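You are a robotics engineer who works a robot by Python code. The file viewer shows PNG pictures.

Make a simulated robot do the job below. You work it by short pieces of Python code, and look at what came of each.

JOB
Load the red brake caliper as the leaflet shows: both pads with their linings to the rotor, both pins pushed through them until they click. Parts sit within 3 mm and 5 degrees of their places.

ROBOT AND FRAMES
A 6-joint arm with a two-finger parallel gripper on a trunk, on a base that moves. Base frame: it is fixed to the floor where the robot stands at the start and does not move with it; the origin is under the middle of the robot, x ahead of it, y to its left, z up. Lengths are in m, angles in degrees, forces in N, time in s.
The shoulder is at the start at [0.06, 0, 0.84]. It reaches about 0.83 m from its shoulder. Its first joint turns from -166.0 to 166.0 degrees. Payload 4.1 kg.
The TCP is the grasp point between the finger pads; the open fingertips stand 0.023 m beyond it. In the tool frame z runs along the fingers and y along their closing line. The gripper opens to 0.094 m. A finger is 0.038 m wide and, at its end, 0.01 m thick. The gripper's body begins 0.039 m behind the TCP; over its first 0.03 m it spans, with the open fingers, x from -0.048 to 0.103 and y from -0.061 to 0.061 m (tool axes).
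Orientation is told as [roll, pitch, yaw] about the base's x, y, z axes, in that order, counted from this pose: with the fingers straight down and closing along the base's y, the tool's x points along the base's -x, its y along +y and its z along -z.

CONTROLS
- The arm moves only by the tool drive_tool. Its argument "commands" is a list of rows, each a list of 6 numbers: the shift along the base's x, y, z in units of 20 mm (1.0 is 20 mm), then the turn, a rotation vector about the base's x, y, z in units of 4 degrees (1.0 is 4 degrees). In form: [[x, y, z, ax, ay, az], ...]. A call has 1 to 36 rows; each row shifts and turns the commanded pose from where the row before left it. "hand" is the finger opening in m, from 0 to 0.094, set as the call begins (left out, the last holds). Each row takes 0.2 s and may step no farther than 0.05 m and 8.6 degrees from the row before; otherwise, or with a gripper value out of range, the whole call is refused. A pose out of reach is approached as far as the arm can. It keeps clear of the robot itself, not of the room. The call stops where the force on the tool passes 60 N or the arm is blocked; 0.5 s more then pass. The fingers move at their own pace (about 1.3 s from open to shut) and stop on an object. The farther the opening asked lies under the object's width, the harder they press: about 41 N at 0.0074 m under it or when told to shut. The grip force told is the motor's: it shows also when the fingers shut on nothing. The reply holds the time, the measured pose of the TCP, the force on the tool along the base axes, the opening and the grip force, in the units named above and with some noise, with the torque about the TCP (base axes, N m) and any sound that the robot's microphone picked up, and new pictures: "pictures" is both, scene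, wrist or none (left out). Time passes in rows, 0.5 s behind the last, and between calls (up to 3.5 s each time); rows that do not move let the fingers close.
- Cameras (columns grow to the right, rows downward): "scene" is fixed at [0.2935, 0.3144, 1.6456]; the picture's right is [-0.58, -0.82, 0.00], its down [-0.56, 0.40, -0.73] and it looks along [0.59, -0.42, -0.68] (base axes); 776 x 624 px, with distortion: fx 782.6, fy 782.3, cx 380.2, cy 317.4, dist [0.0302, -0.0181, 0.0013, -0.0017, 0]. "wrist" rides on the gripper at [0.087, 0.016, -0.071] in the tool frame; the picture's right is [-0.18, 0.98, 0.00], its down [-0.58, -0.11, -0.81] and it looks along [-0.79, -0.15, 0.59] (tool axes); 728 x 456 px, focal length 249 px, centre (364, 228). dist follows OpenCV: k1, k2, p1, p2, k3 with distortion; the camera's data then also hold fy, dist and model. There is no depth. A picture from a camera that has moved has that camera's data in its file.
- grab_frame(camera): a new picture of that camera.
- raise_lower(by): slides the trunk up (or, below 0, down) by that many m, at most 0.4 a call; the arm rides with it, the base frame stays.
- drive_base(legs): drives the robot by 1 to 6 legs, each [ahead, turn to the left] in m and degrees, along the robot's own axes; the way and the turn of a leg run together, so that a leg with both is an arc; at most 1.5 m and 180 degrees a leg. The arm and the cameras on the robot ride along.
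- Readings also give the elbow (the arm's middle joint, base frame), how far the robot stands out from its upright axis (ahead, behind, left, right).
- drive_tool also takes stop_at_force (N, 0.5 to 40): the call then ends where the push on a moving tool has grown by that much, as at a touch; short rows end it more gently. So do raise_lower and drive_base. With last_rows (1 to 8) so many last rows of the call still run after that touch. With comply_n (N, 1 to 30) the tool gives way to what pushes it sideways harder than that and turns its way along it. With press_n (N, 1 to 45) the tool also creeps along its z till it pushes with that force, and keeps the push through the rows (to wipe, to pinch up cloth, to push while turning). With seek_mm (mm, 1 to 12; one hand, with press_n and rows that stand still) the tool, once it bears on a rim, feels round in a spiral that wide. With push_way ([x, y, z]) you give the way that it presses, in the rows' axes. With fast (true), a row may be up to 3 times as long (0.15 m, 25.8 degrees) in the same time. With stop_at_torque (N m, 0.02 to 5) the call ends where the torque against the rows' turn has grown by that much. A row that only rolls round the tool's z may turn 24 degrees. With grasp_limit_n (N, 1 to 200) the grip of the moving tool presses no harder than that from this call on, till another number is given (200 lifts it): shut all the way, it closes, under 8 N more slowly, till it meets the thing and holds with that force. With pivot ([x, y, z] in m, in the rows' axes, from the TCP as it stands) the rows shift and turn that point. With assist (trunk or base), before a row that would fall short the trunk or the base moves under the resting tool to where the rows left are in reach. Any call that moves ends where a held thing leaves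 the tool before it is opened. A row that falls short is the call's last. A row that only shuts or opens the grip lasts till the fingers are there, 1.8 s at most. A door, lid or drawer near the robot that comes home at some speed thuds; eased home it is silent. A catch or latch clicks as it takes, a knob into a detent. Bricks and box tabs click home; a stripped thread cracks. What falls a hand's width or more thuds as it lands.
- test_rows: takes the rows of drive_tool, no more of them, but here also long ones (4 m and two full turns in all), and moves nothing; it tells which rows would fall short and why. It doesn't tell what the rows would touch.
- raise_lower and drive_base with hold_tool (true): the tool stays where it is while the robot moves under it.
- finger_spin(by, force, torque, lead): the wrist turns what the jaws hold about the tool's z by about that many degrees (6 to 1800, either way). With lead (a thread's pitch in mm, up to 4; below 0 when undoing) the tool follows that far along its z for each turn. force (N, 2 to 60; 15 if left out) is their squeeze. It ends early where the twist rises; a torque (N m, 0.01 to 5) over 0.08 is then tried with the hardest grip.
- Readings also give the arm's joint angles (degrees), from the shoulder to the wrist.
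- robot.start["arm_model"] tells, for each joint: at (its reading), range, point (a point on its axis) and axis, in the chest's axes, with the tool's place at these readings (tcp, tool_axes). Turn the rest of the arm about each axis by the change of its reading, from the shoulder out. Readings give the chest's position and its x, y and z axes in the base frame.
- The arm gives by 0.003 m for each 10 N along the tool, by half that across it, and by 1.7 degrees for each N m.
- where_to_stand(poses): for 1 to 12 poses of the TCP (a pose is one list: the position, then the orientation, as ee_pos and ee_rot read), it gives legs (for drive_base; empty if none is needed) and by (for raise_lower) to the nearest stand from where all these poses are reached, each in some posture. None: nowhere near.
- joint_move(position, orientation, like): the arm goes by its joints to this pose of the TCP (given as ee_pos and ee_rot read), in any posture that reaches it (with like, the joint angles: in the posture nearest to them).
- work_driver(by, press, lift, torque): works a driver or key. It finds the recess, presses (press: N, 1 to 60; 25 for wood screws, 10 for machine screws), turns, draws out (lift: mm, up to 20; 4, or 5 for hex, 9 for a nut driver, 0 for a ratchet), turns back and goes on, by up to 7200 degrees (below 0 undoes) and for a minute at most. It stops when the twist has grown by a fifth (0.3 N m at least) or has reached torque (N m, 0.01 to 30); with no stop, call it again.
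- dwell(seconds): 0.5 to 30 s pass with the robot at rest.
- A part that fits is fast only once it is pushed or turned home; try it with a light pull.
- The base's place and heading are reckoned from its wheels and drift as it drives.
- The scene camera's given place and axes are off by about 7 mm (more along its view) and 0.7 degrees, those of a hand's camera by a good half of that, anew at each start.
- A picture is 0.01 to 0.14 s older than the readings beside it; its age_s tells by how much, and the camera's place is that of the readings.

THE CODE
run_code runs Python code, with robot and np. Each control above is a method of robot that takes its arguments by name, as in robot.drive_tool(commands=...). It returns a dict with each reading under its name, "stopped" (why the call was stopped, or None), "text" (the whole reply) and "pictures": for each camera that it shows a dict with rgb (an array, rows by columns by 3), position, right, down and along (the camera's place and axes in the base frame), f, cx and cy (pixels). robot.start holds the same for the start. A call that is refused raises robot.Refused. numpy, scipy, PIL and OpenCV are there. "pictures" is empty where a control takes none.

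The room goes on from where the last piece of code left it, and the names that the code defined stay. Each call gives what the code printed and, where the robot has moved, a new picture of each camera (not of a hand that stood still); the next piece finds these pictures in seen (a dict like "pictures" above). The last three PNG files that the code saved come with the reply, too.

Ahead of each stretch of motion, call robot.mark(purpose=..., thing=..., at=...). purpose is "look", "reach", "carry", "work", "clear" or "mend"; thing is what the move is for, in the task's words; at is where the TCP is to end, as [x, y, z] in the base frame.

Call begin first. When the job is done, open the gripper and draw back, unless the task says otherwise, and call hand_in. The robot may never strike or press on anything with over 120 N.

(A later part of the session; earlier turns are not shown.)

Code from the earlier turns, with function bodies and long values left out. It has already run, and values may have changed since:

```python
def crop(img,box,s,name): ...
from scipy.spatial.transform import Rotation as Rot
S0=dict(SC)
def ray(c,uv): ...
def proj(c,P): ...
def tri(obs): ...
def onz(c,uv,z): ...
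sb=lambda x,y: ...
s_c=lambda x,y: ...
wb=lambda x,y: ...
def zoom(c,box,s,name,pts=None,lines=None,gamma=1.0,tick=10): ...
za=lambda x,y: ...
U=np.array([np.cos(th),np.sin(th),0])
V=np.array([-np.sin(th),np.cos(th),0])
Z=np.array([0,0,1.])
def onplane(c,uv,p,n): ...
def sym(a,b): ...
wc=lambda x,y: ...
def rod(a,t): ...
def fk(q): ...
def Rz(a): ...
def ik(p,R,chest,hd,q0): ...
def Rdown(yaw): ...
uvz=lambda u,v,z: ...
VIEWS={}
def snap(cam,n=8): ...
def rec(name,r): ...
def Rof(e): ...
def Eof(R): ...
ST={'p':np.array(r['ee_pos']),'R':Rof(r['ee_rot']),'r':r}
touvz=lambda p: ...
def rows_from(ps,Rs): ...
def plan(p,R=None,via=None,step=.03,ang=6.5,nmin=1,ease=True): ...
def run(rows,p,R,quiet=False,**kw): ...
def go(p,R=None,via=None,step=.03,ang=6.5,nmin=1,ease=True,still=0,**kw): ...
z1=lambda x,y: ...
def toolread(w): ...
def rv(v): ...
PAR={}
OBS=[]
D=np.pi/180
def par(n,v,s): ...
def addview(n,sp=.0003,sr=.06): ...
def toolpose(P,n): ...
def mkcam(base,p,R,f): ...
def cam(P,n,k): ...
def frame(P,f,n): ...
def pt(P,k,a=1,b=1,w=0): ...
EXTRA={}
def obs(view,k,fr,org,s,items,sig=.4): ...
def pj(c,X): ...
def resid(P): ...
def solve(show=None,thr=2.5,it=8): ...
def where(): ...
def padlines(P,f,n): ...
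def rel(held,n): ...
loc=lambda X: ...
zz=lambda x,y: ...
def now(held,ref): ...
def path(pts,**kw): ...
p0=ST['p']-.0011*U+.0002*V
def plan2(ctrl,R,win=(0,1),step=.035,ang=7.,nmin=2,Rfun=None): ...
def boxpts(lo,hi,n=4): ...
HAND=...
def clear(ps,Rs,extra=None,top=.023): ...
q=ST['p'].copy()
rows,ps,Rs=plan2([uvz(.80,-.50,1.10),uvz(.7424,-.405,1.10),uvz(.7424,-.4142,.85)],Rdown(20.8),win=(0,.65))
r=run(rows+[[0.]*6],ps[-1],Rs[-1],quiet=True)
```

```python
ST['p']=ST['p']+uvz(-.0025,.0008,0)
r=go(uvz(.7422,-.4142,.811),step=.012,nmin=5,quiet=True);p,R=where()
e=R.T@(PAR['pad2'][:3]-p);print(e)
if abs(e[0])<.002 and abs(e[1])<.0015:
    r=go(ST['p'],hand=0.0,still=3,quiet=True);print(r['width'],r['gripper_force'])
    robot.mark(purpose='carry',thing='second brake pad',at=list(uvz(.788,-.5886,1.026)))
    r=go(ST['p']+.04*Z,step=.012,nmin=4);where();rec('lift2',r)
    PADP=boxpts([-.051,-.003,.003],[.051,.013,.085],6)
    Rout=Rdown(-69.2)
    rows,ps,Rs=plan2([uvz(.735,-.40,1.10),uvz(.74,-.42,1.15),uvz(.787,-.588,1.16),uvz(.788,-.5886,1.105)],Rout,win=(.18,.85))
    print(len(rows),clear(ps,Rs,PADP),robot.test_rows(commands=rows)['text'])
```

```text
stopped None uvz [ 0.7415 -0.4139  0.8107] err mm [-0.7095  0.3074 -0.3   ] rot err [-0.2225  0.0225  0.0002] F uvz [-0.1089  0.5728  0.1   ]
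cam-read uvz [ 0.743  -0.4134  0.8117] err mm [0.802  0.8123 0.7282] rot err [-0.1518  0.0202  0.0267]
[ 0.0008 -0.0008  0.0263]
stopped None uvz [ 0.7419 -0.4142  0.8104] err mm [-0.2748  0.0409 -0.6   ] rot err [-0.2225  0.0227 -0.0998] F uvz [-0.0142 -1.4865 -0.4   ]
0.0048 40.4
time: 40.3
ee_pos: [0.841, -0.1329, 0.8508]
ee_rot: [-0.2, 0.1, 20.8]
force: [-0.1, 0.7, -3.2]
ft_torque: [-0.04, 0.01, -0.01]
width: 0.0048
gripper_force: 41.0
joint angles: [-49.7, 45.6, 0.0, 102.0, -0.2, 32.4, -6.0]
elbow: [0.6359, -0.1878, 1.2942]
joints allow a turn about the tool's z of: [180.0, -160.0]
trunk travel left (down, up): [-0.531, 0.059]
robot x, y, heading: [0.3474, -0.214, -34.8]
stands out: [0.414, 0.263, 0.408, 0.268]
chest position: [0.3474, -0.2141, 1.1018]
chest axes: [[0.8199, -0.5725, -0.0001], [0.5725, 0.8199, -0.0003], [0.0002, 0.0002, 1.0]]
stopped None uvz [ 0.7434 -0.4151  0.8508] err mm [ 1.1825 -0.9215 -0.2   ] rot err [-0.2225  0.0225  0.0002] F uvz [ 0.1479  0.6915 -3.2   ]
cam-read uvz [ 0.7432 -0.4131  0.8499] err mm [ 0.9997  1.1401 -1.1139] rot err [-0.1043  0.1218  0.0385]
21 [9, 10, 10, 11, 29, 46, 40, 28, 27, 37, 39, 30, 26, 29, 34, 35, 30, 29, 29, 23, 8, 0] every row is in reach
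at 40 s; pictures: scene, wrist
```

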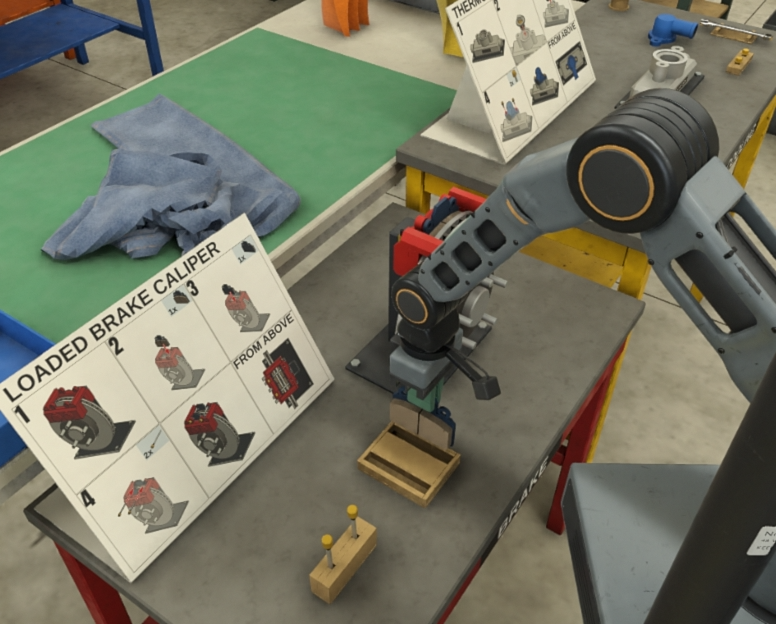

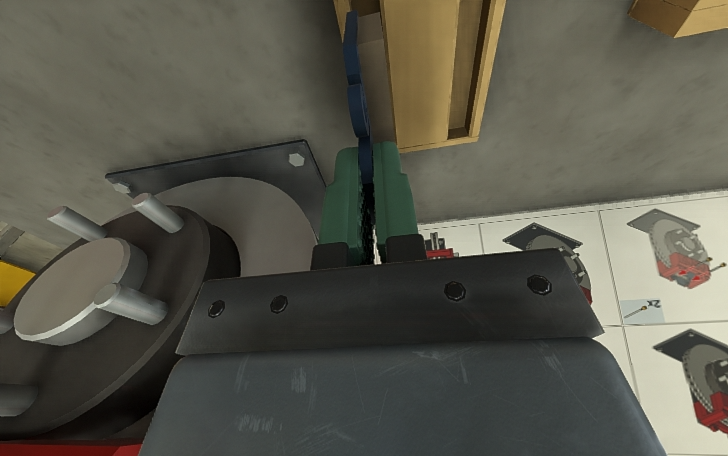

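```python
r=run(rows+[[0.]*6],ps[-1],Rs[-1]);where();rec('out1',r);addview('out1',.0007,.1)
zoom(cam(PAR,'out1','w'),(250,0,500,220),5.5,'a.png',gamma=.7)
zoom(cam(PAR,'out1','s'),(390,90,540,280),6,'b.png',gamma=.7)
```

```text
time: 44.9
ee_pos: [0.9447, -0.281, 1.1047]
ee_rot: [0.1, 0.1, -69.1]
force: [-0.3, -0.3, -3.1]
ft_torque: [0.03, 0.0, 0.02]
width: 0.0048
gripper_force: 41.0
joint angles: [-31.5, 36.2, 0.0, 68.3, 0.2, 75.4, 65.7]
elbow: [0.608, -0.2643, 1.3335]
joints allow a turn about the tool's z of: [100.0, -230.0]
trunk travel left (down, up): [-0.531, 0.059]
robot x, y, heading: [0.3474, -0.214, -34.8]
stands out: [0.579, 0.263, 0.378, 0.268]
chest position: [0.3474, -0.2142, 1.1018]
chest axes: [[0.8199, -0.5725, -0.0002], [0.5725, 0.8199, -0.0001], [0.0002, 0.0, 1.0]]
stopped None uvz [ 0.7896 -0.5899  1.1047] err mm [ 1.5656 -1.3197 -0.3   ] rot err [ 0.129  -0.0579  0.0999] F uvz [-0.3851 -0.178  -3.1   ]
cam-read uvz [ 0.7901 -0.5892  1.104 ] err mm [ 2.1242 -0.6123 -0.9588] rot err [ 0.1735 -0.0197  0.0756]
at 45 s; pictures: scene, wrist, a.png, b.png
```

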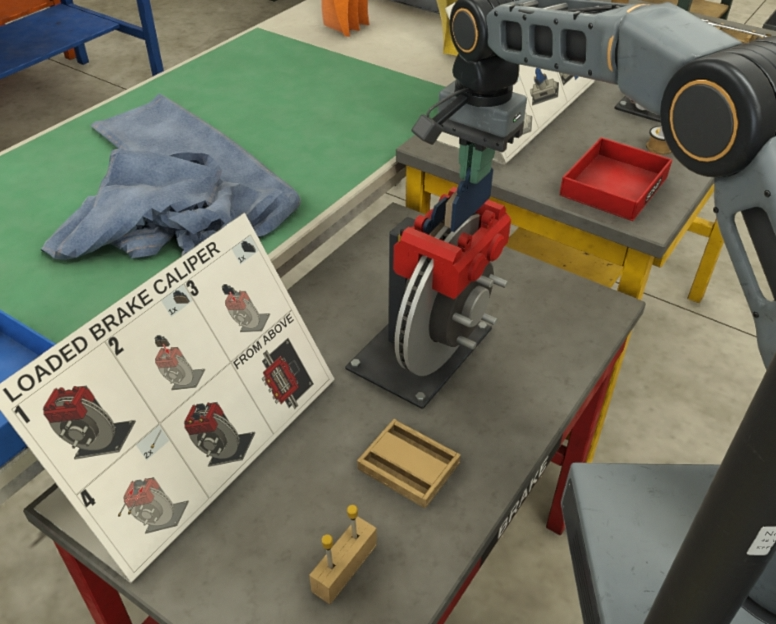

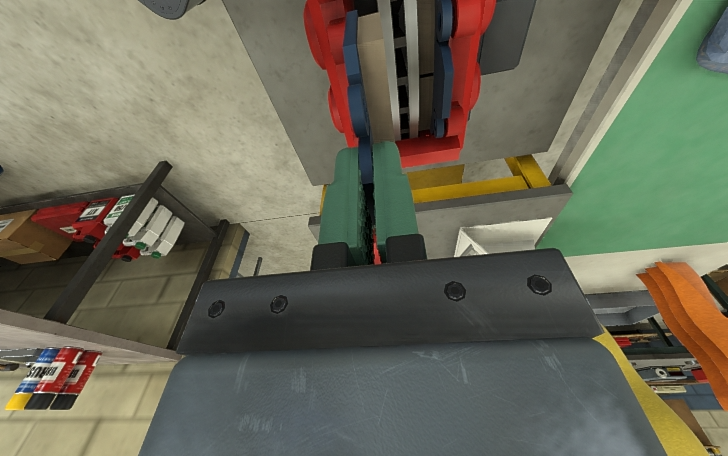

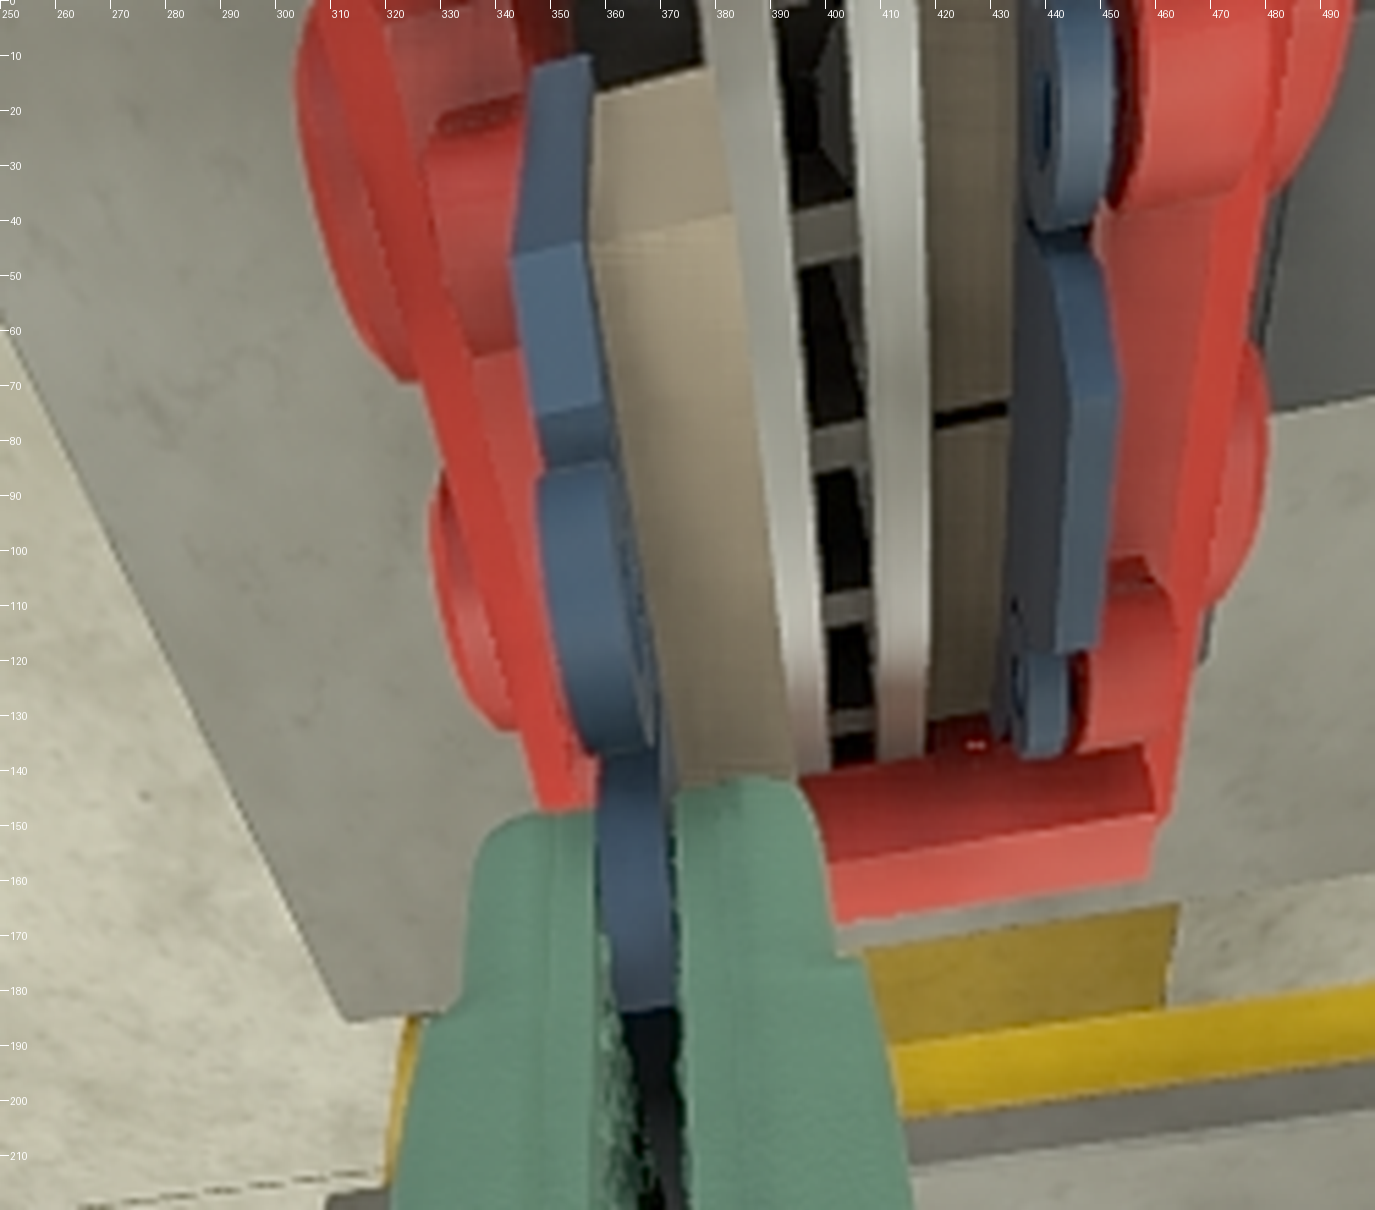

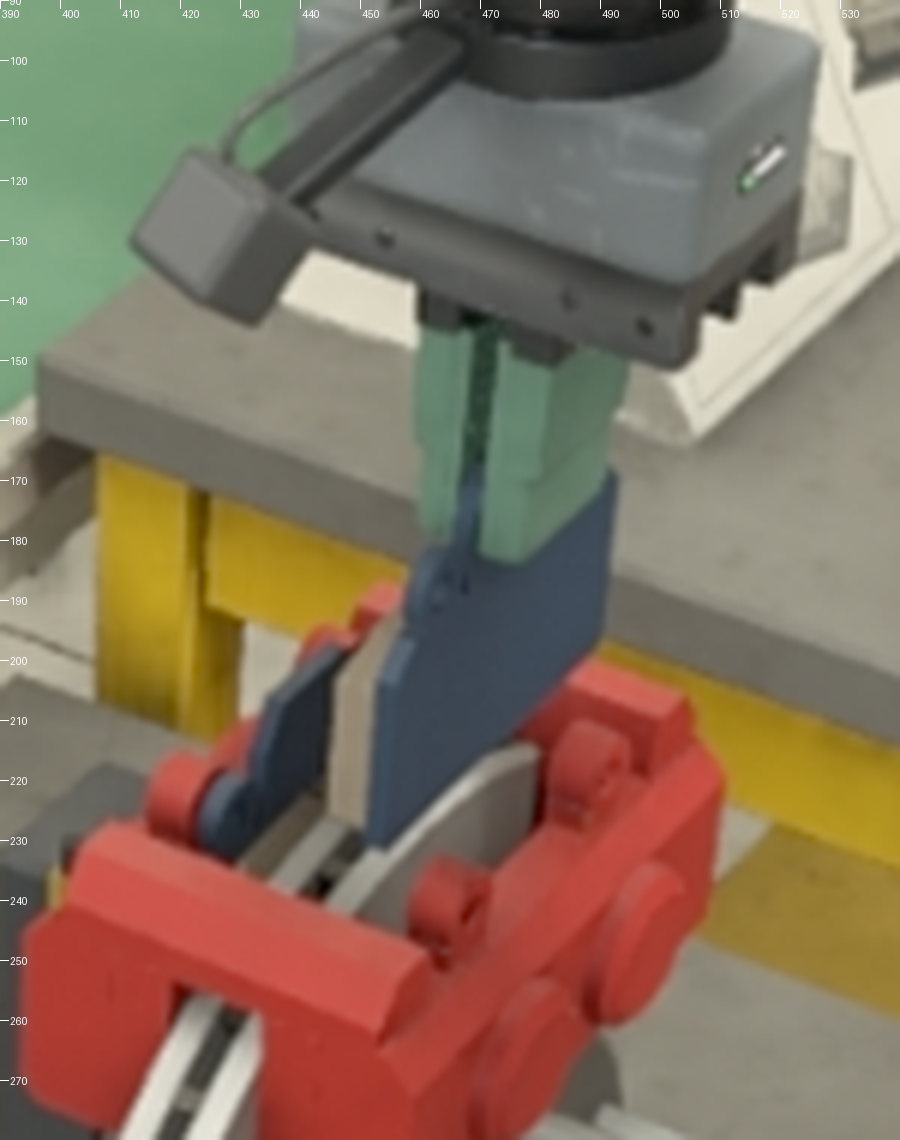

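```python
par('held2',[0,0,.0258,0,0,0],np.array([.002,.0003,.001,.3*D,D,.3*D]))
s_,Q_=frame(PAR,'stand',0)
par('padI',[*(s_+.025*Q_[:,0]),0,0,PAR['stand'][3]+90*D],np.array([.003,.003,.002,2*D,D,2*D]))
obs('out1','w','held2',(250,0),5.5,[(('lc',-1,1),(734,211)),(('lc',-1,-1),(589,244)),(('pc',-1,1),(583,241)),(('pc',-1,-1),(511,256)),(('tab',-1,1),(678,1005)),(('tab',-1,-1),(619,1012)),(('lb',-1,1),(708,66)),(('lb',-1,-1),(595,96)),(('pb',-1,1),(589,53)),(('pb',-1,-1),(532,67))])
obs('out1','w','stand',(250,0),5.5,[(('bri',1,-1),(1154,811)),(('bro',1,-1),(1149,873))])
obs('out1','w','padI',(250,0),5.5,[(('groove',0,-1),(1009,408)),(('tab',1,1),(1072,403)),(('tab',1,-1),(1118,394)),(('tab',-1,1),(1059,653)),(('tab',-1,-1),(1099,647)),(('phc',1,1),(1044,113))])
obs('in3','w','padI',(250,0),5,[(('groove',0,-1),(609,587)),(('groove',0,1),(688,574)),(('tab',-1,-1),(551,640)),(('tab',-1,1),(598,633)),(('tab',1,-1),(594,856)),(('tab',1,1),(633,851)),(('lc',1,-1),(657,839))])
obs('out1','s','held2',(390,90),6,[(('pb',-1,-1),(388,852)),(('pb',1,-1),(605,636)),(('pc',-1,-1),(397,686))],.6)
obs('out1','s','tool',(390,90),6,[(('screw',1,-1),(645,326)),(('screw',2,-1),(570,299)),(('screw',2,1),(386,238)),(('rail',1,-1),(678,372))],.5)
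obs('pad2a','w','pad2',(280,0),5.5,[(('groove',0,1),(606,659)),(('groove',0,-1),(513,676)),(('tab',-1,1),(497,739)),(('tab',-1,-1),(441,748)),(('tab',1,1),(541,968)),(('tab',1,-1),(494,974)),(('pc',-1,-1),(363,137)),(('lc',-1,1),(540,105))],.5)
obs('pad2a','w','stand',(280,0),5.5,[(('bolt',-1,1),(91,906))])
solve(['wc','sc','stand','held2','v_in1','v_in2','v_in3','v_pad2a','v_out1','wall','holeI','holeO','hs','bro','top','edge'])
rel('held2','out1');rel('padI','out1');print(touvz(PAR['stand'][:3]),PAR['stand'][3]/D)
```

```text
rms 0.7717694839184688
  out ('in2', 'w', 'stand', ('bro', -1, 1)) [-1.9 -0.4]
  out ('out1', 'w', 'padI', ('tab', -1, 1)) [-1.   0.4]
wc [-0.0039 -0.0055 -0.0004 -0.0059  0.001   0.0028] +- [0.0003 0.0001 0.0005 0.0008 0.0015 0.0014]
sc [-0.0038  0.0056  0.0005 -0.0031 -0.002   0.0176] +- [0.0019 0.0019 0.0019 0.0013 0.0014 0.0016]
stand [ 0.967  -0.2708  0.9999  0.3643] +- [0.0003 0.0003 0.0006 0.0016]
held2 [ 0.     -0.      0.0255  0.0013  0.0004 -0.0007] +- [0.0003 0.0001 0.0006 0.0023 0.004  0.0033]
v_in1 [ 0.0009  0.0001 -0.0003  0.0011 -0.0005 -0.0001] +- [0.0004 0.0003 0.0004 0.0016 0.0016 0.0016]
v_in2 [ 0.     -0.0003 -0.0006 -0.0003 -0.0002 -0.0002] +- [0.0003 0.0003 0.0003 0.0016 0.0016 0.0013]
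v_in3 [ 0.0002 -0.0005 -0.0006 -0.0005  0.0001  0.001 ] +- [0.0003 0.0003 0.0003 0.0016 0.0016 0.0013]
v_pad2a [ 0.0001  0.0002  0.0003  0.0004 -0.0002  0.0004] +- [0.0003 0.0002 0.0004 0.0016 0.0016 0.0016]
v_out1 [ 0.0001 -0.0003  0.001  -0.0002  0.0001 -0.0004] +- [0.0004 0.0004 0.0004 0.0016 0.0015 0.0015]
wall [0.029] +- [0.0001]
holeI [0.0289] +- [0.0005]
holeO [0.0406] +- [0.0003]
hs [0.0321] +- [0.0001]
bro [0.0419 0.0659 0.0037] +- [0.0001 0.0002 0.0002]
top [ 0.0423 -0.0119] +- [0.0005 0.0005]
edge [ 0.0517  0.0737 -0.0207] +- [0.0003 0.0002 0.0004]
held in stand [-23.9636  -1.0921  79.6913] [ -0.0062   0.1645 -89.9826] bottom [-23.9702  -0.9198  19.6916]
held in stand [23.7879 -0.5086  0.2668] [-0.1234 -0.2268 89.8927] bottom [ 23.9175  -0.2713 -59.7325]
[ 0.814  -0.588   0.9999] 20.873377937796207
at 45 s; pictures: none, as the robot has not moved
```

```python
r=go(ST['p']-.0015*U+.0008*V-.010*Z,step=.004,nmin=3,stop_at_force=6,quiet=True)
a,b=now('held2','out1')
p0=ST['p']+(-25.2-b[0])/1000*U+(0-b[1])/1000*V
if not r['stopped']:
    r=path([p0-.001*Z]+[p0-d*Z for d in np.linspace(.003,a[2]/1000+.004,19)],stop_at_force=6)
where();now('held2','out1')
rec('out2',r)
zoom(VIEWS['out2']['w'],(250,0,520,240),5,'a.png',gamma=.7)
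```

```text
stopped None uvz [ 0.7875 -0.5901  1.0954] err mm [ 0.9717 -2.3083  0.4   ] rot err [ 0.129  -0.0579  0.0999] F uvz [-0.0638 -1.0421 -2.6   ]
held in stand [-26.5064  -1.5204  69.9351] [  0.0956   0.1825 -89.9635] bottom [-26.4098  -1.3356  11.9354]
time: 49.0
ee_pos: [0.9434, -0.2796, 1.0591]
ee_rot: [0.2, -0.6, -69.2]
force: [0.3, -3.6, -2.7]
ft_torque: [-0.22, -0.01, 0.01]
width: 0.0048
gripper_force: 41.0
joint angles: [-31.9, 37.7, 0.0, 73.8, -0.6, 68.2, 66.4]
elbow: [0.6154, -0.2588, 1.3255]
joints allow a turn about the tool's z of: [100.0, -230.0]
trunk travel left (down, up): [-0.531, 0.059]
robot x, y, heading: [0.3474, -0.214, -34.8]
stands out: [0.576, 0.263, 0.379, 0.268]
chest position: [0.3476, -0.215, 1.1025]
chest axes: [[0.8199, -0.5725, -0.0005], [0.5725, 0.8199, 0.0], [0.0003, -0.0003, 1.0]]
stopped in row 12: the force on the tool changed by as much as was asked; the commanded pose now lies on the row's line, as far along as the tool got
stopped stopped in row 12: the force on the tool changed by as much as was asked; the commanded pose now lies on the row's line, as far along as the tool got uvz [ 0.7888 -0.5882  1.0591] err mm [ 1.1191 -1.6926 38.0351] rot err [-0.4899 -0.4     0.001 ] F uvz [-0.9615 -3.4822 -2.7   ]
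cam-read uvz [ 0.7889 -0.5874  1.0598] err mm [0.022  0.7555 0.6874] rot err [-0.4121 -0.2091 -0.023 ]
held in stand [-25.2296   0.4603  35.4379] [ -0.0375  -0.45   -90.0814] bottom [-25.2682   0.0048 -22.5603]
at 49 s; pictures: scene, wrist, a.png
```

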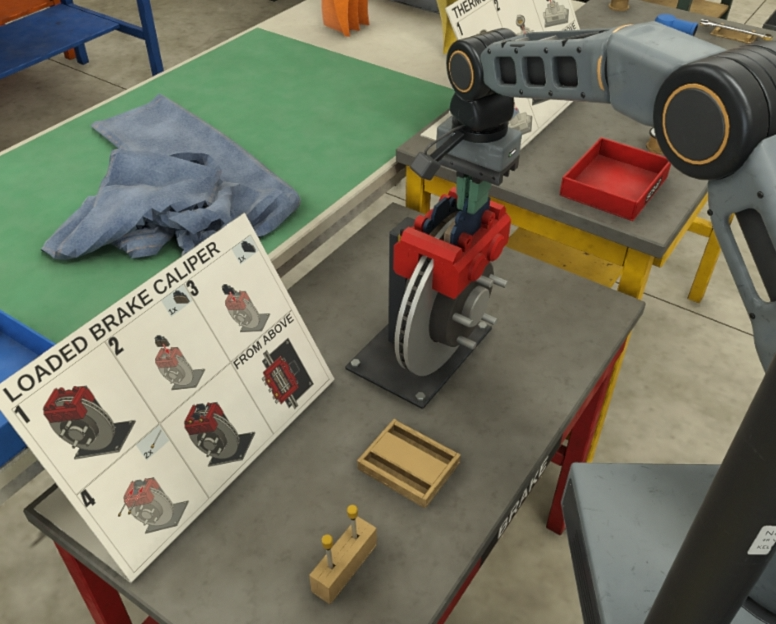

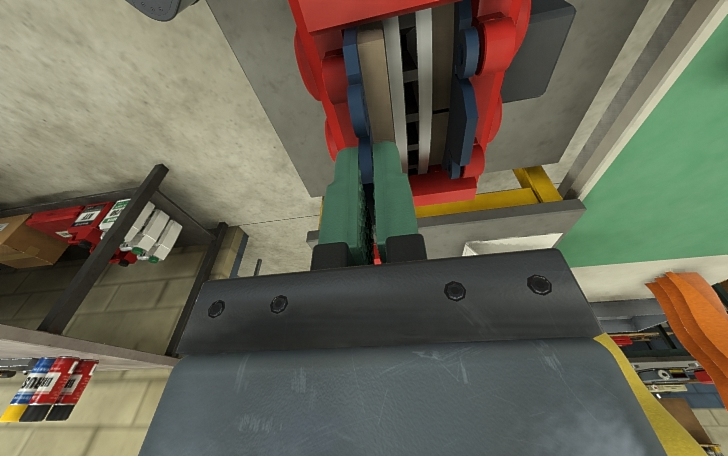

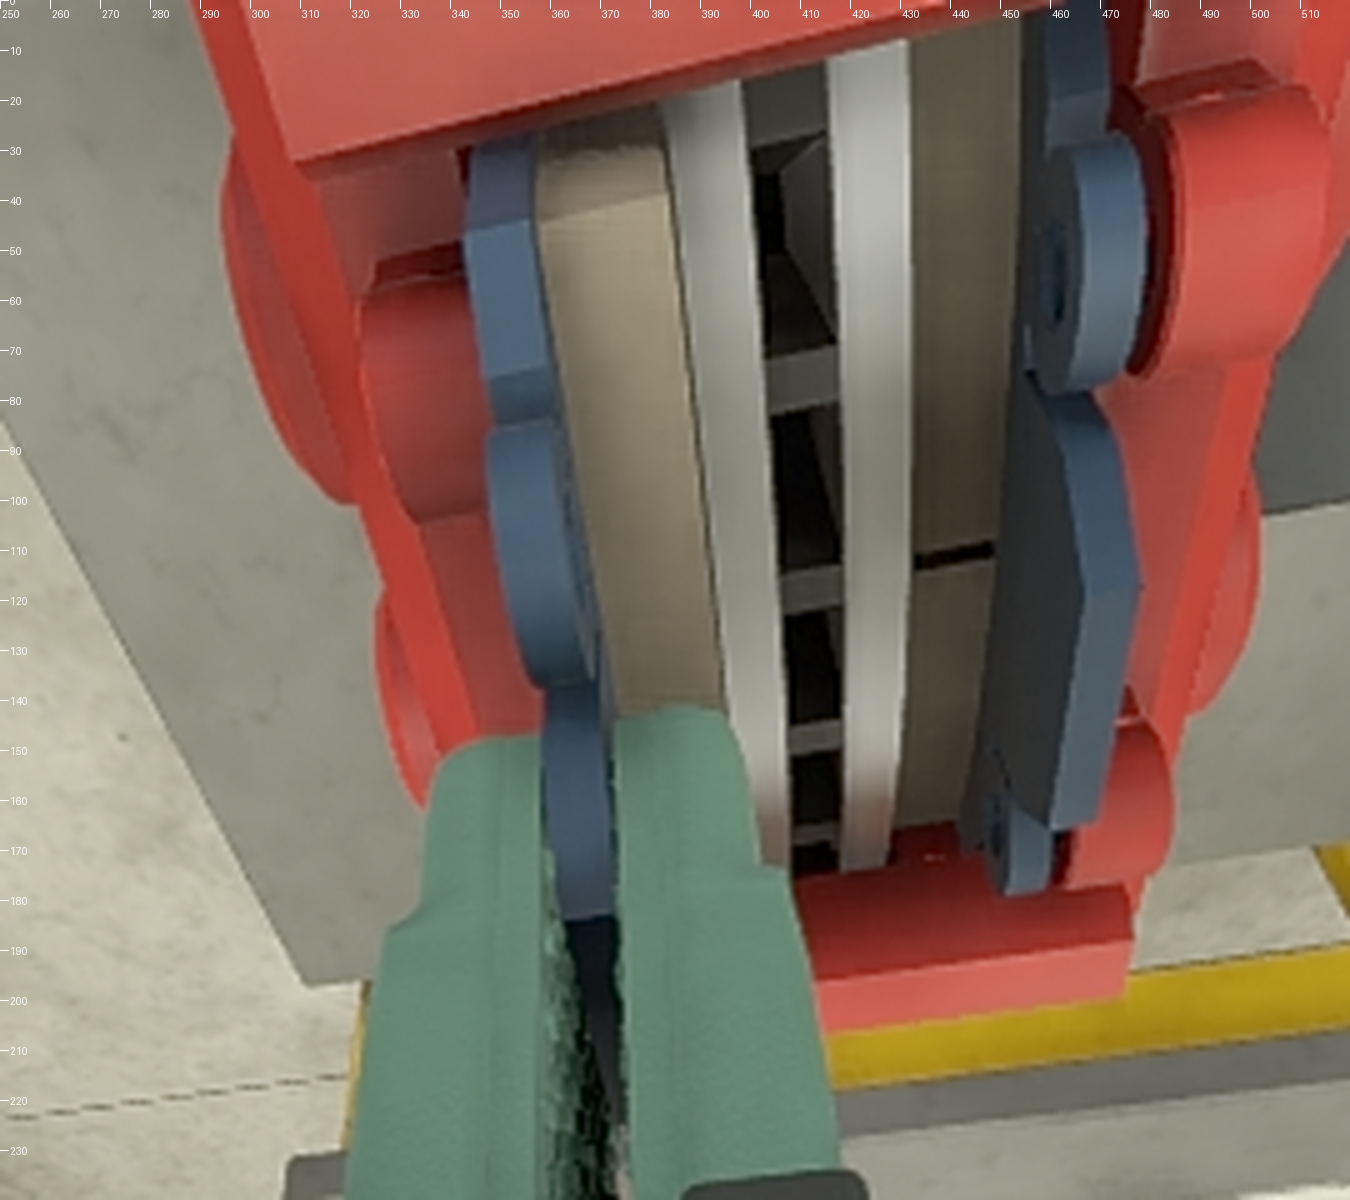

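```python
ST['p']=np.r_[p0[:2],1.0595]
p0=ST['p']-.0012*V
r=path([p0-.001*Z]+[p0-d*Z for d in np.linspace(.004,.039,11)],stop_at_force=7)
where();now('held2','out1')
rec('out3',r)
zoom(VIEWS['out3']['w'],(250,0,520,240),5,'a.png',gamma=.7)
```

```text
time: 52.2
ee_pos: [0.9438, -0.2799, 1.0246]
ee_rot: [0.1, 0.0, -69.3]
force: [0.6, -1.5, -1.8]
ft_torque: [0.0, -0.03, 0.02]
width: 0.0048
gripper_force: 41.4
joint angles: [-31.6, 40.1, 0.0, 75.8, 0.0, 64.1, 66.0]
elbow: [0.6252, -0.2625, 1.3171]
joints allow a turn about the tool's z of: [100.0, -230.0]
trunk travel left (down, up): [-0.531, 0.059]
robot x, y, heading: [0.3474, -0.214, -34.8]
stands out: [0.579, 0.263, 0.378, 0.268]
chest position: [0.3475, -0.2146, 1.1024]
chest axes: [[0.82, -0.5724, -0.0002], [0.5724, 0.82, -0.0002], [0.0003, 0.0, 1.0]]
stopped in row 12: the force on the tool changed by as much as was asked; the commanded pose now lies on the row's line, as far along as the tool got
stopped stopped in row 12: the force on the tool changed by as much as was asked; the commanded pose now lies on the row's line, as far along as the tool got uvz [ 0.7891 -0.5886  1.0246] err mm [ 1.3909 -0.9122  4.1   ] rot err [ 0.0354 -0.0935 -0.1   ] F uvz [ 0.0451 -1.6149 -1.8   ]
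cam-read uvz [ 0.7894 -0.5881  1.0261] err mm [0.3265 0.4512 1.521 ] rot err [ 0.0508  0.0056 -0.1857]
held in stand [-24.6774  -0.044    1.771 ] [ -0.0736   0.059  -90.244 ] bottom [-24.7516   0.016  -56.2289]
at 52 s; pictures: scene, wrist, a.png
```

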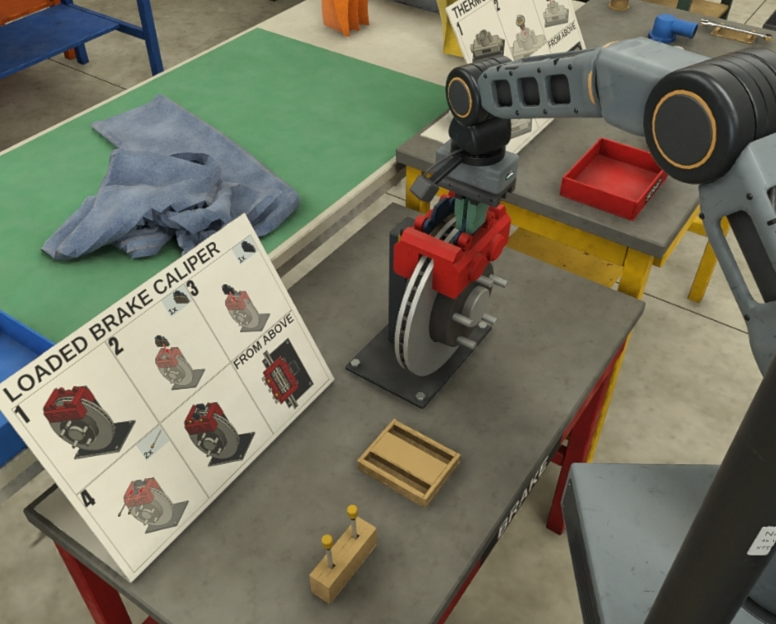

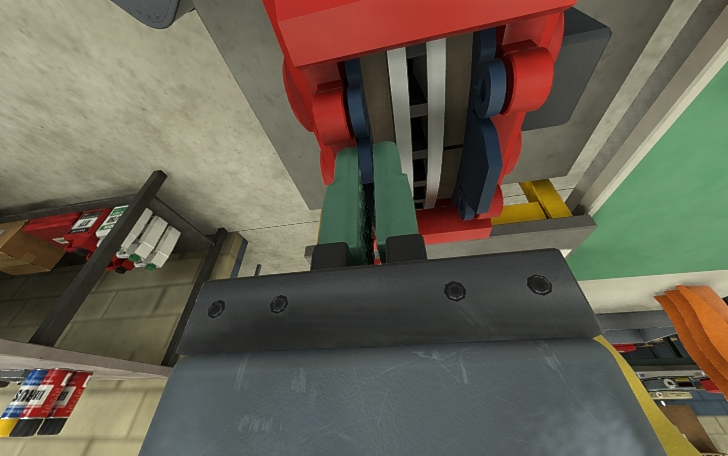

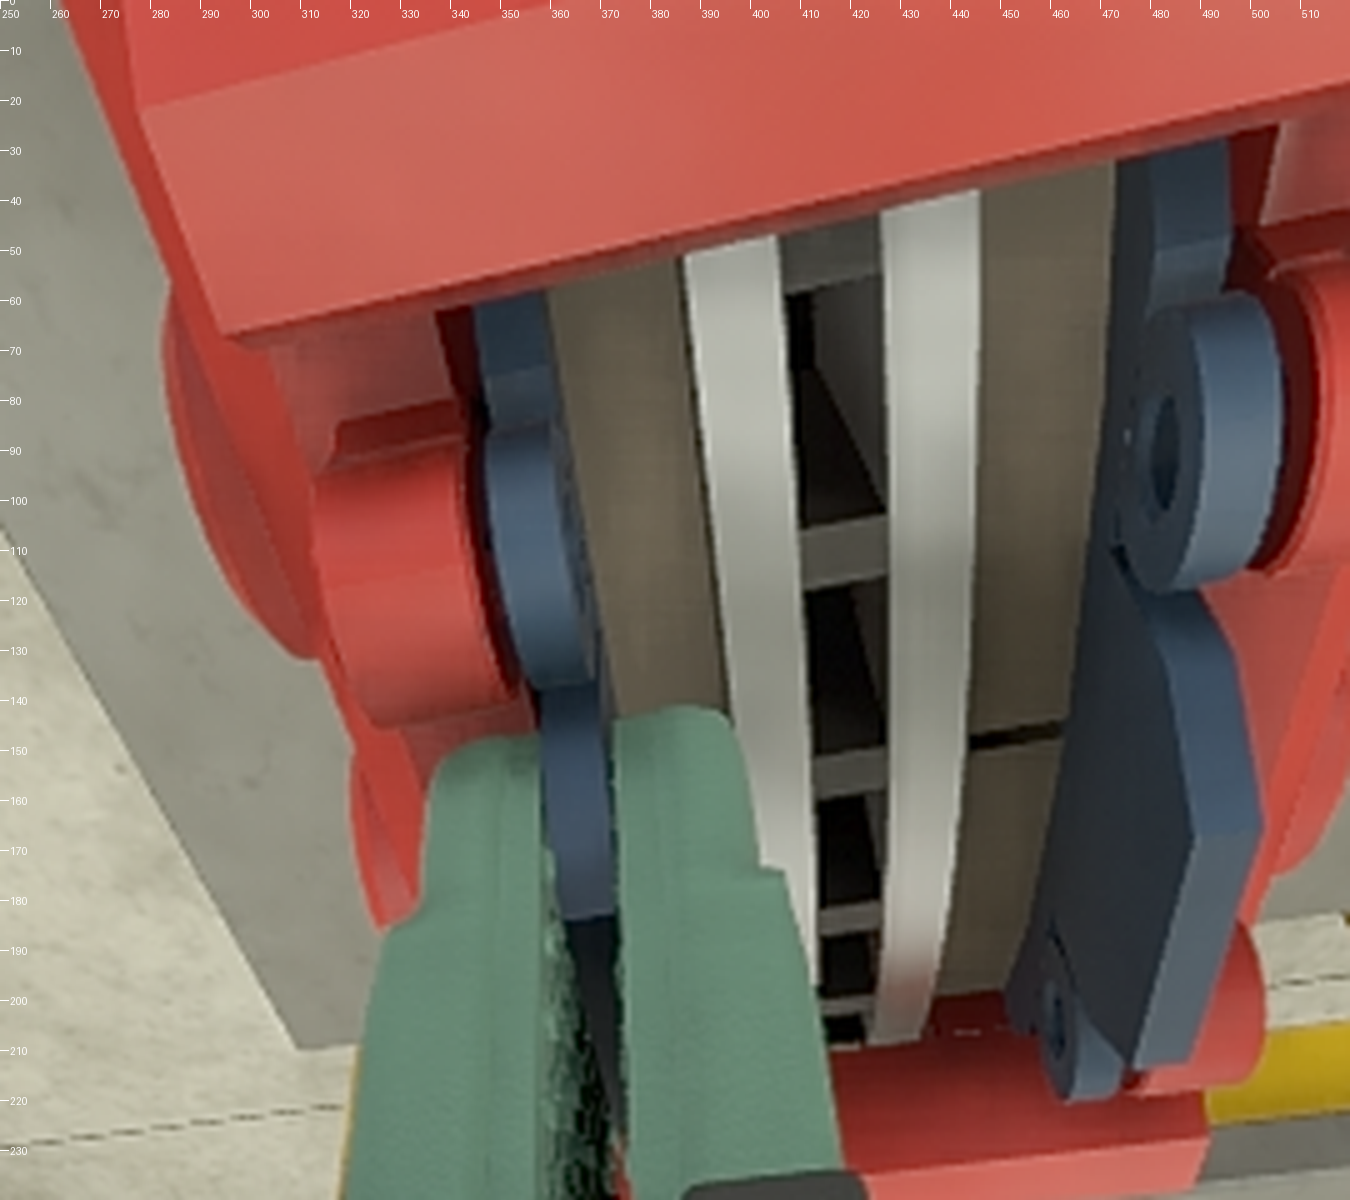

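```python
ST['p']=np.r_[p0[:2],1.0255]
robot.mark(purpose='clear',thing='second brake pad',at=list(ST['p']+.04*Z))
q=ST['p'].copy()
r=path([q,q,q,q+.008*Z,q+.024*Z,q+.04*Z],hand=0.026,quiet=True);print(r['width']);where();rec('out4',r)
zoom(VIEWS['out4']['w'],(250,0,520,240),5,'a.png',gamma=.7)
zoom(VIEWS['pad1a']['w'],(485,0,728,110),6,'b.png',gamma=.8)
zoom(S0,(300,495,390,610),11,'c.png',gamma=.8)
```

```text
stopped None uvz [ 0.788  -0.5883  1.067 ] err mm [ 0.324  -0.6263  1.5   ] rot err [ 0.0354 -0.0935 -0.1   ] F uvz [ 0.6322 -0.0195  0.1   ]
0.0258
cam-read uvz [ 0.7877 -0.5876  1.0643] err mm [ 0.0233  0.0445 -1.2363] rot err [ 0.0332 -0.053  -0.1438]
at 54 s; pictures: scene, wrist, a.png, b.png, c.png
```

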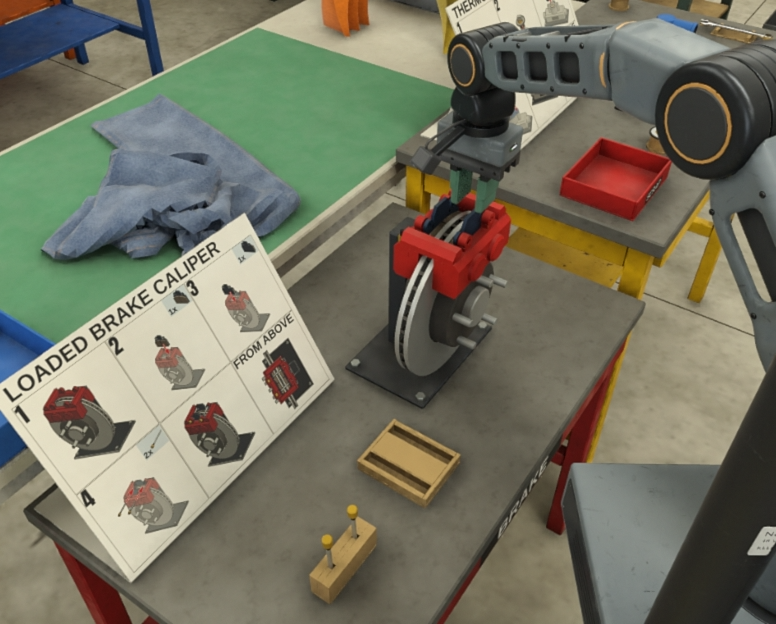

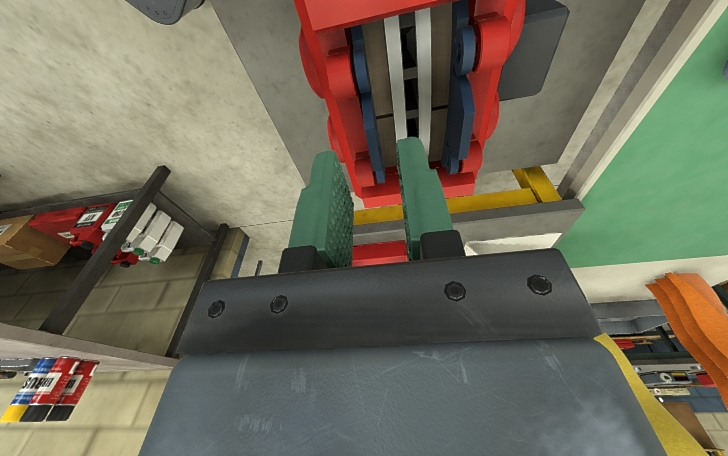

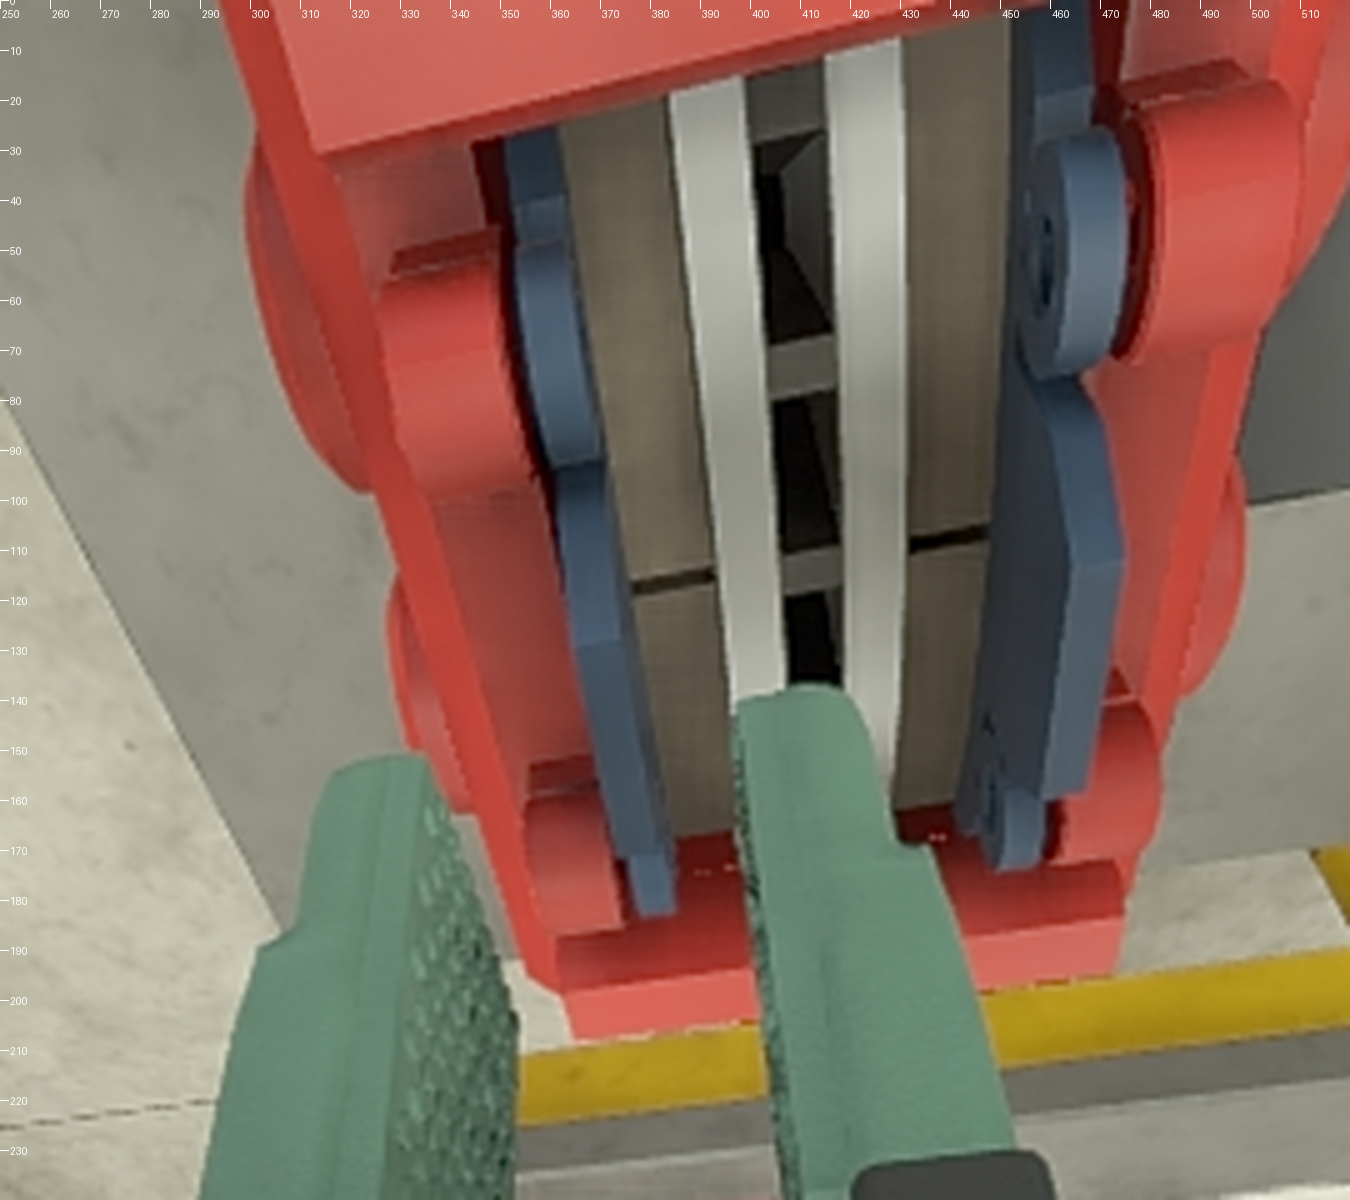

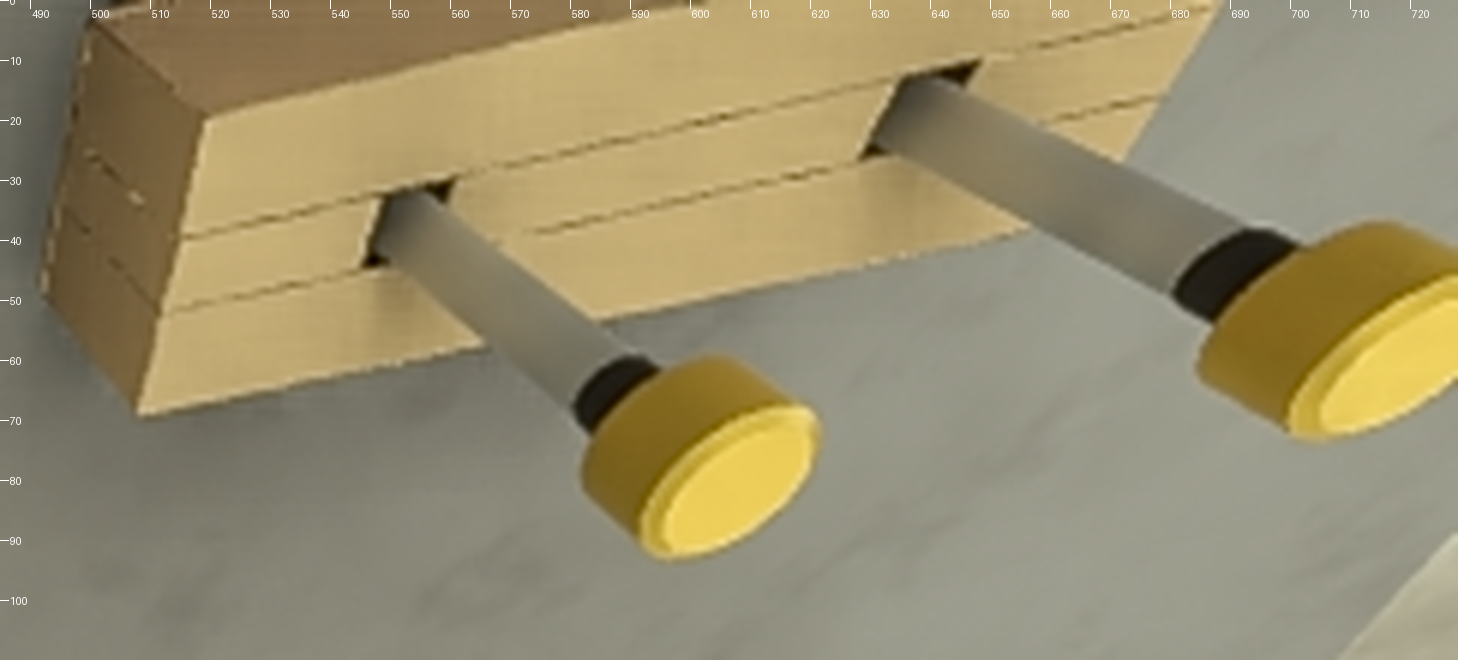

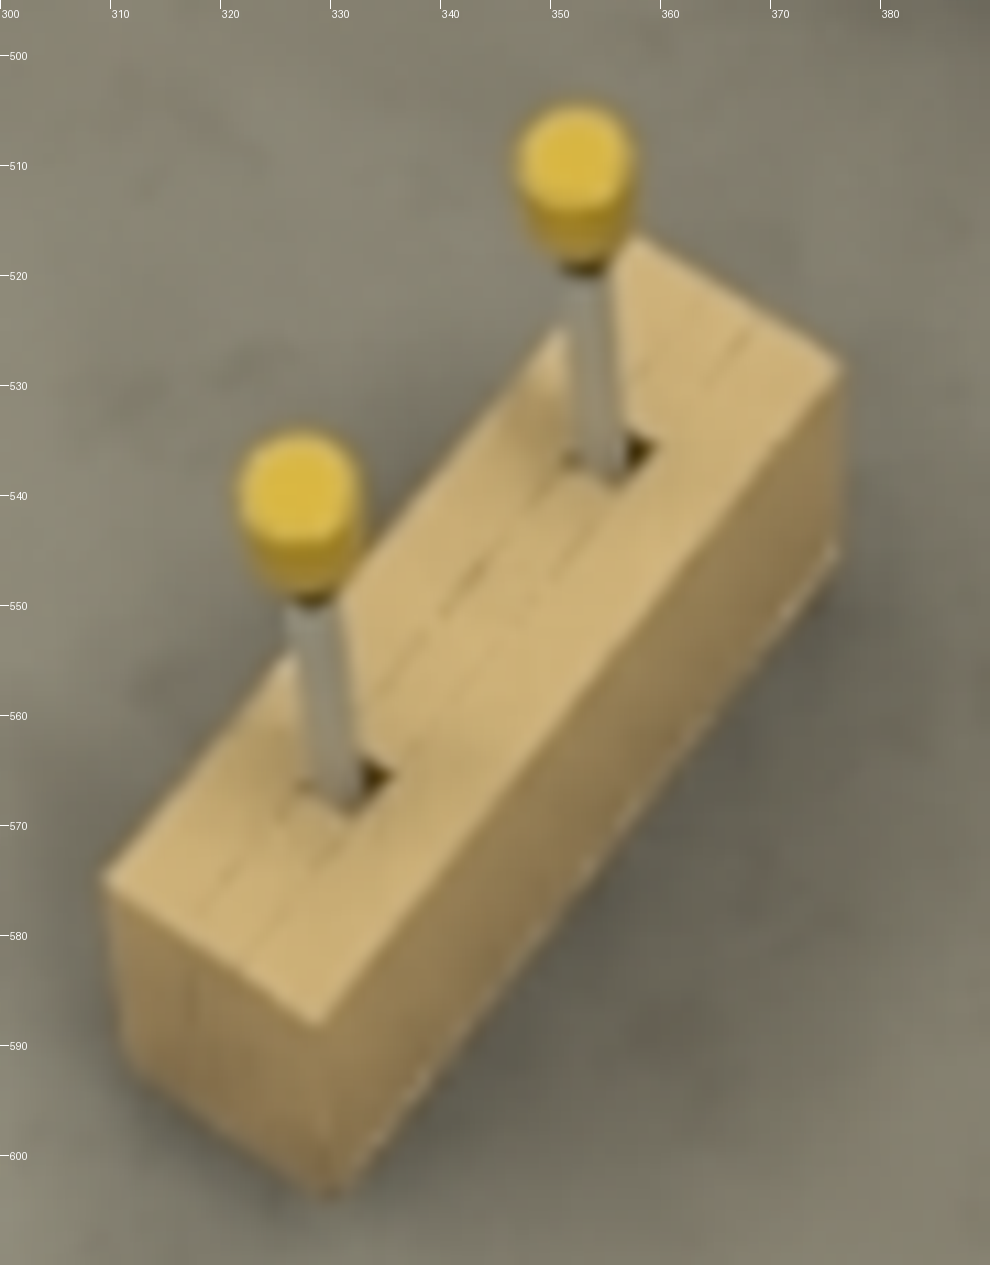

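```python
addview('out4',.0007,.1);addview('lift1')
par('padO',[*(s_-.025*Q_[:,0]),0,0,PAR['stand'][3]-90*D],np.array([.003,.003,.002,2*D,D,2*D]))
obs('out4','w','stand',(250,0),5,[(('bri',-1,1),(315,152)),(('bri',-1,-1),(563,992)),(('bro',-1,-1),(577,1042)),(('bri',1,-1),(1128,914)),(('bro',1,-1),(1117,975))])
obs('out4','w','padO',(250,0),5,[(('groove',0,-1),(631,589)),(('groove',0,1),(716,575)),(('tab',-1,-1),(577,645)),(('tab',-1,1),(622,638)),(('tab',1,-1),(617,860)),(('tab',1,1),(656,855)),(('lc',1,-1),(675,840))])
obs('out4','w','padI',(250,0),5,[(('groove',0,-1),(990,533)),(('tab',1,1),(1070,568)),(('tab',1,-1),(1124,559)),(('tab',-1,1),(1043,799)),(('tab',-1,-1),(1086,793)),(('phc',1,1),(1046,258))])
for n in ['hA','hB','k1','k2','k3','k4','oA','oB']:par(n,uvz(.728,-.2,.78),.2)
obs('pad1a','w','world',(485,0),6,[(('hA',),(738,489)),(('k1',),(205,120)),(('k2',),(136,416)),(('oA',),(410,222)),(('oB',),(921,109))],.6)
obs('start','s','world',(300,495),11,[(('hA',),(575,154)),(('hB',),(299,486)),(('k1',),(846,367)),(('k2',),(632,230)),(('oA',),(607,455)),(('oB',),(344,781))],.4)
obs('in1','w','world',(250,0),5.5,[(('hA',),(1076,1147)),(('k1',),(1097,990)),(('k2',),(1017,1000)),(('oA',),(1054,1042)),(('oB',),(1048,1117))],.6)
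solve(['wc','stand'])
rel('padI','out1');rel('padO','out1')
for n in ['hA','k1','k2','oA','oB']:print(n,touvz(PAR[n]))
cs_=cam(PAR,'start','s');PAR['hB']=onz(cs_,(300+299/11,495+486/11),PAR['hA'][2]);print('hB',touvz(PAR['hB']))
print('table',touvz(tri([(cs_,(300+840/11,495+558/11)),(cam(PAR,'pad1a','w'),(485+90/6,18/6))])[0]))
def ring(c,a,r,n=32):
    a=a/np.linalg.norm(a);e=np.cross(a,[.3,.5,.1]);e/=np.linalg.norm(e);f=np.cross(a,e);return [c+r*(e*np.cos(t)+f*np.sin(t)) for t in np.linspace(0,2*np.pi,n)]
h=PAR['hA'];a=PAR['oA']-h;a/=np.linalg.norm(a)
L=[ring(h+d*a,a,rr) for d,rr in [(0,.005),(.001,.006),(.012,.006),(.021,.003)]]
zoom(cam(PAR,'lift1','w'),(590,0,728,110),9,'a.png',lines=L)
zoom(cam(PAR,'pad1a','w'),(535,20,635,100),11,'b.png',lines=L)
zoom(VIEWS['lift1']['w'],(560,200,680,300),9,'c.png')
```

```text
rms 0.762419408051187
  out ('in2', 'w', 'stand', ('bro', -1, 1)) [-2.  -0.5]
  out ('in3', 'w', 'padI', ('tab', -1, -1)) [-1.1  0.5]
  out ('in3', 'w', 'padI', ('tab', -1, 1)) [-1.1  0.2]
wc [-0.0036 -0.0054 -0.0006 -0.0057  0.0005  0.0032] +- [0.0003 0.0001 0.0005 0.0008 0.0012 0.0013]
stand [ 0.967  -0.2709  1.      0.3646] +- [0.0003 0.0002 0.0005 0.0015]
held in stand [23.8056 -0.3439 -0.1942] [-0.1178 -0.2002 90.1782] bottom [ 23.9283  -0.1339 -60.1937]
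held in stand [-24.3      0.953    0.2654] [  0.431   -0.1336 -90.6364] bottom [-23.8503   0.808  -59.7327]
hA [ 0.7224 -0.2211  0.8227]
k1 [ 0.7055 -0.2488  0.76  ]
k2 [ 0.7358 -0.2484  0.7603]
oA [ 0.7202 -0.2229  0.7605]
oB [ 0.7195 -0.1728  0.7608]
hB [ 0.7215 -0.171   0.8227]
table [ 0.7056 -0.2479  0.719 ]
at 54 s; pictures: a.png, b.png, c.png
```

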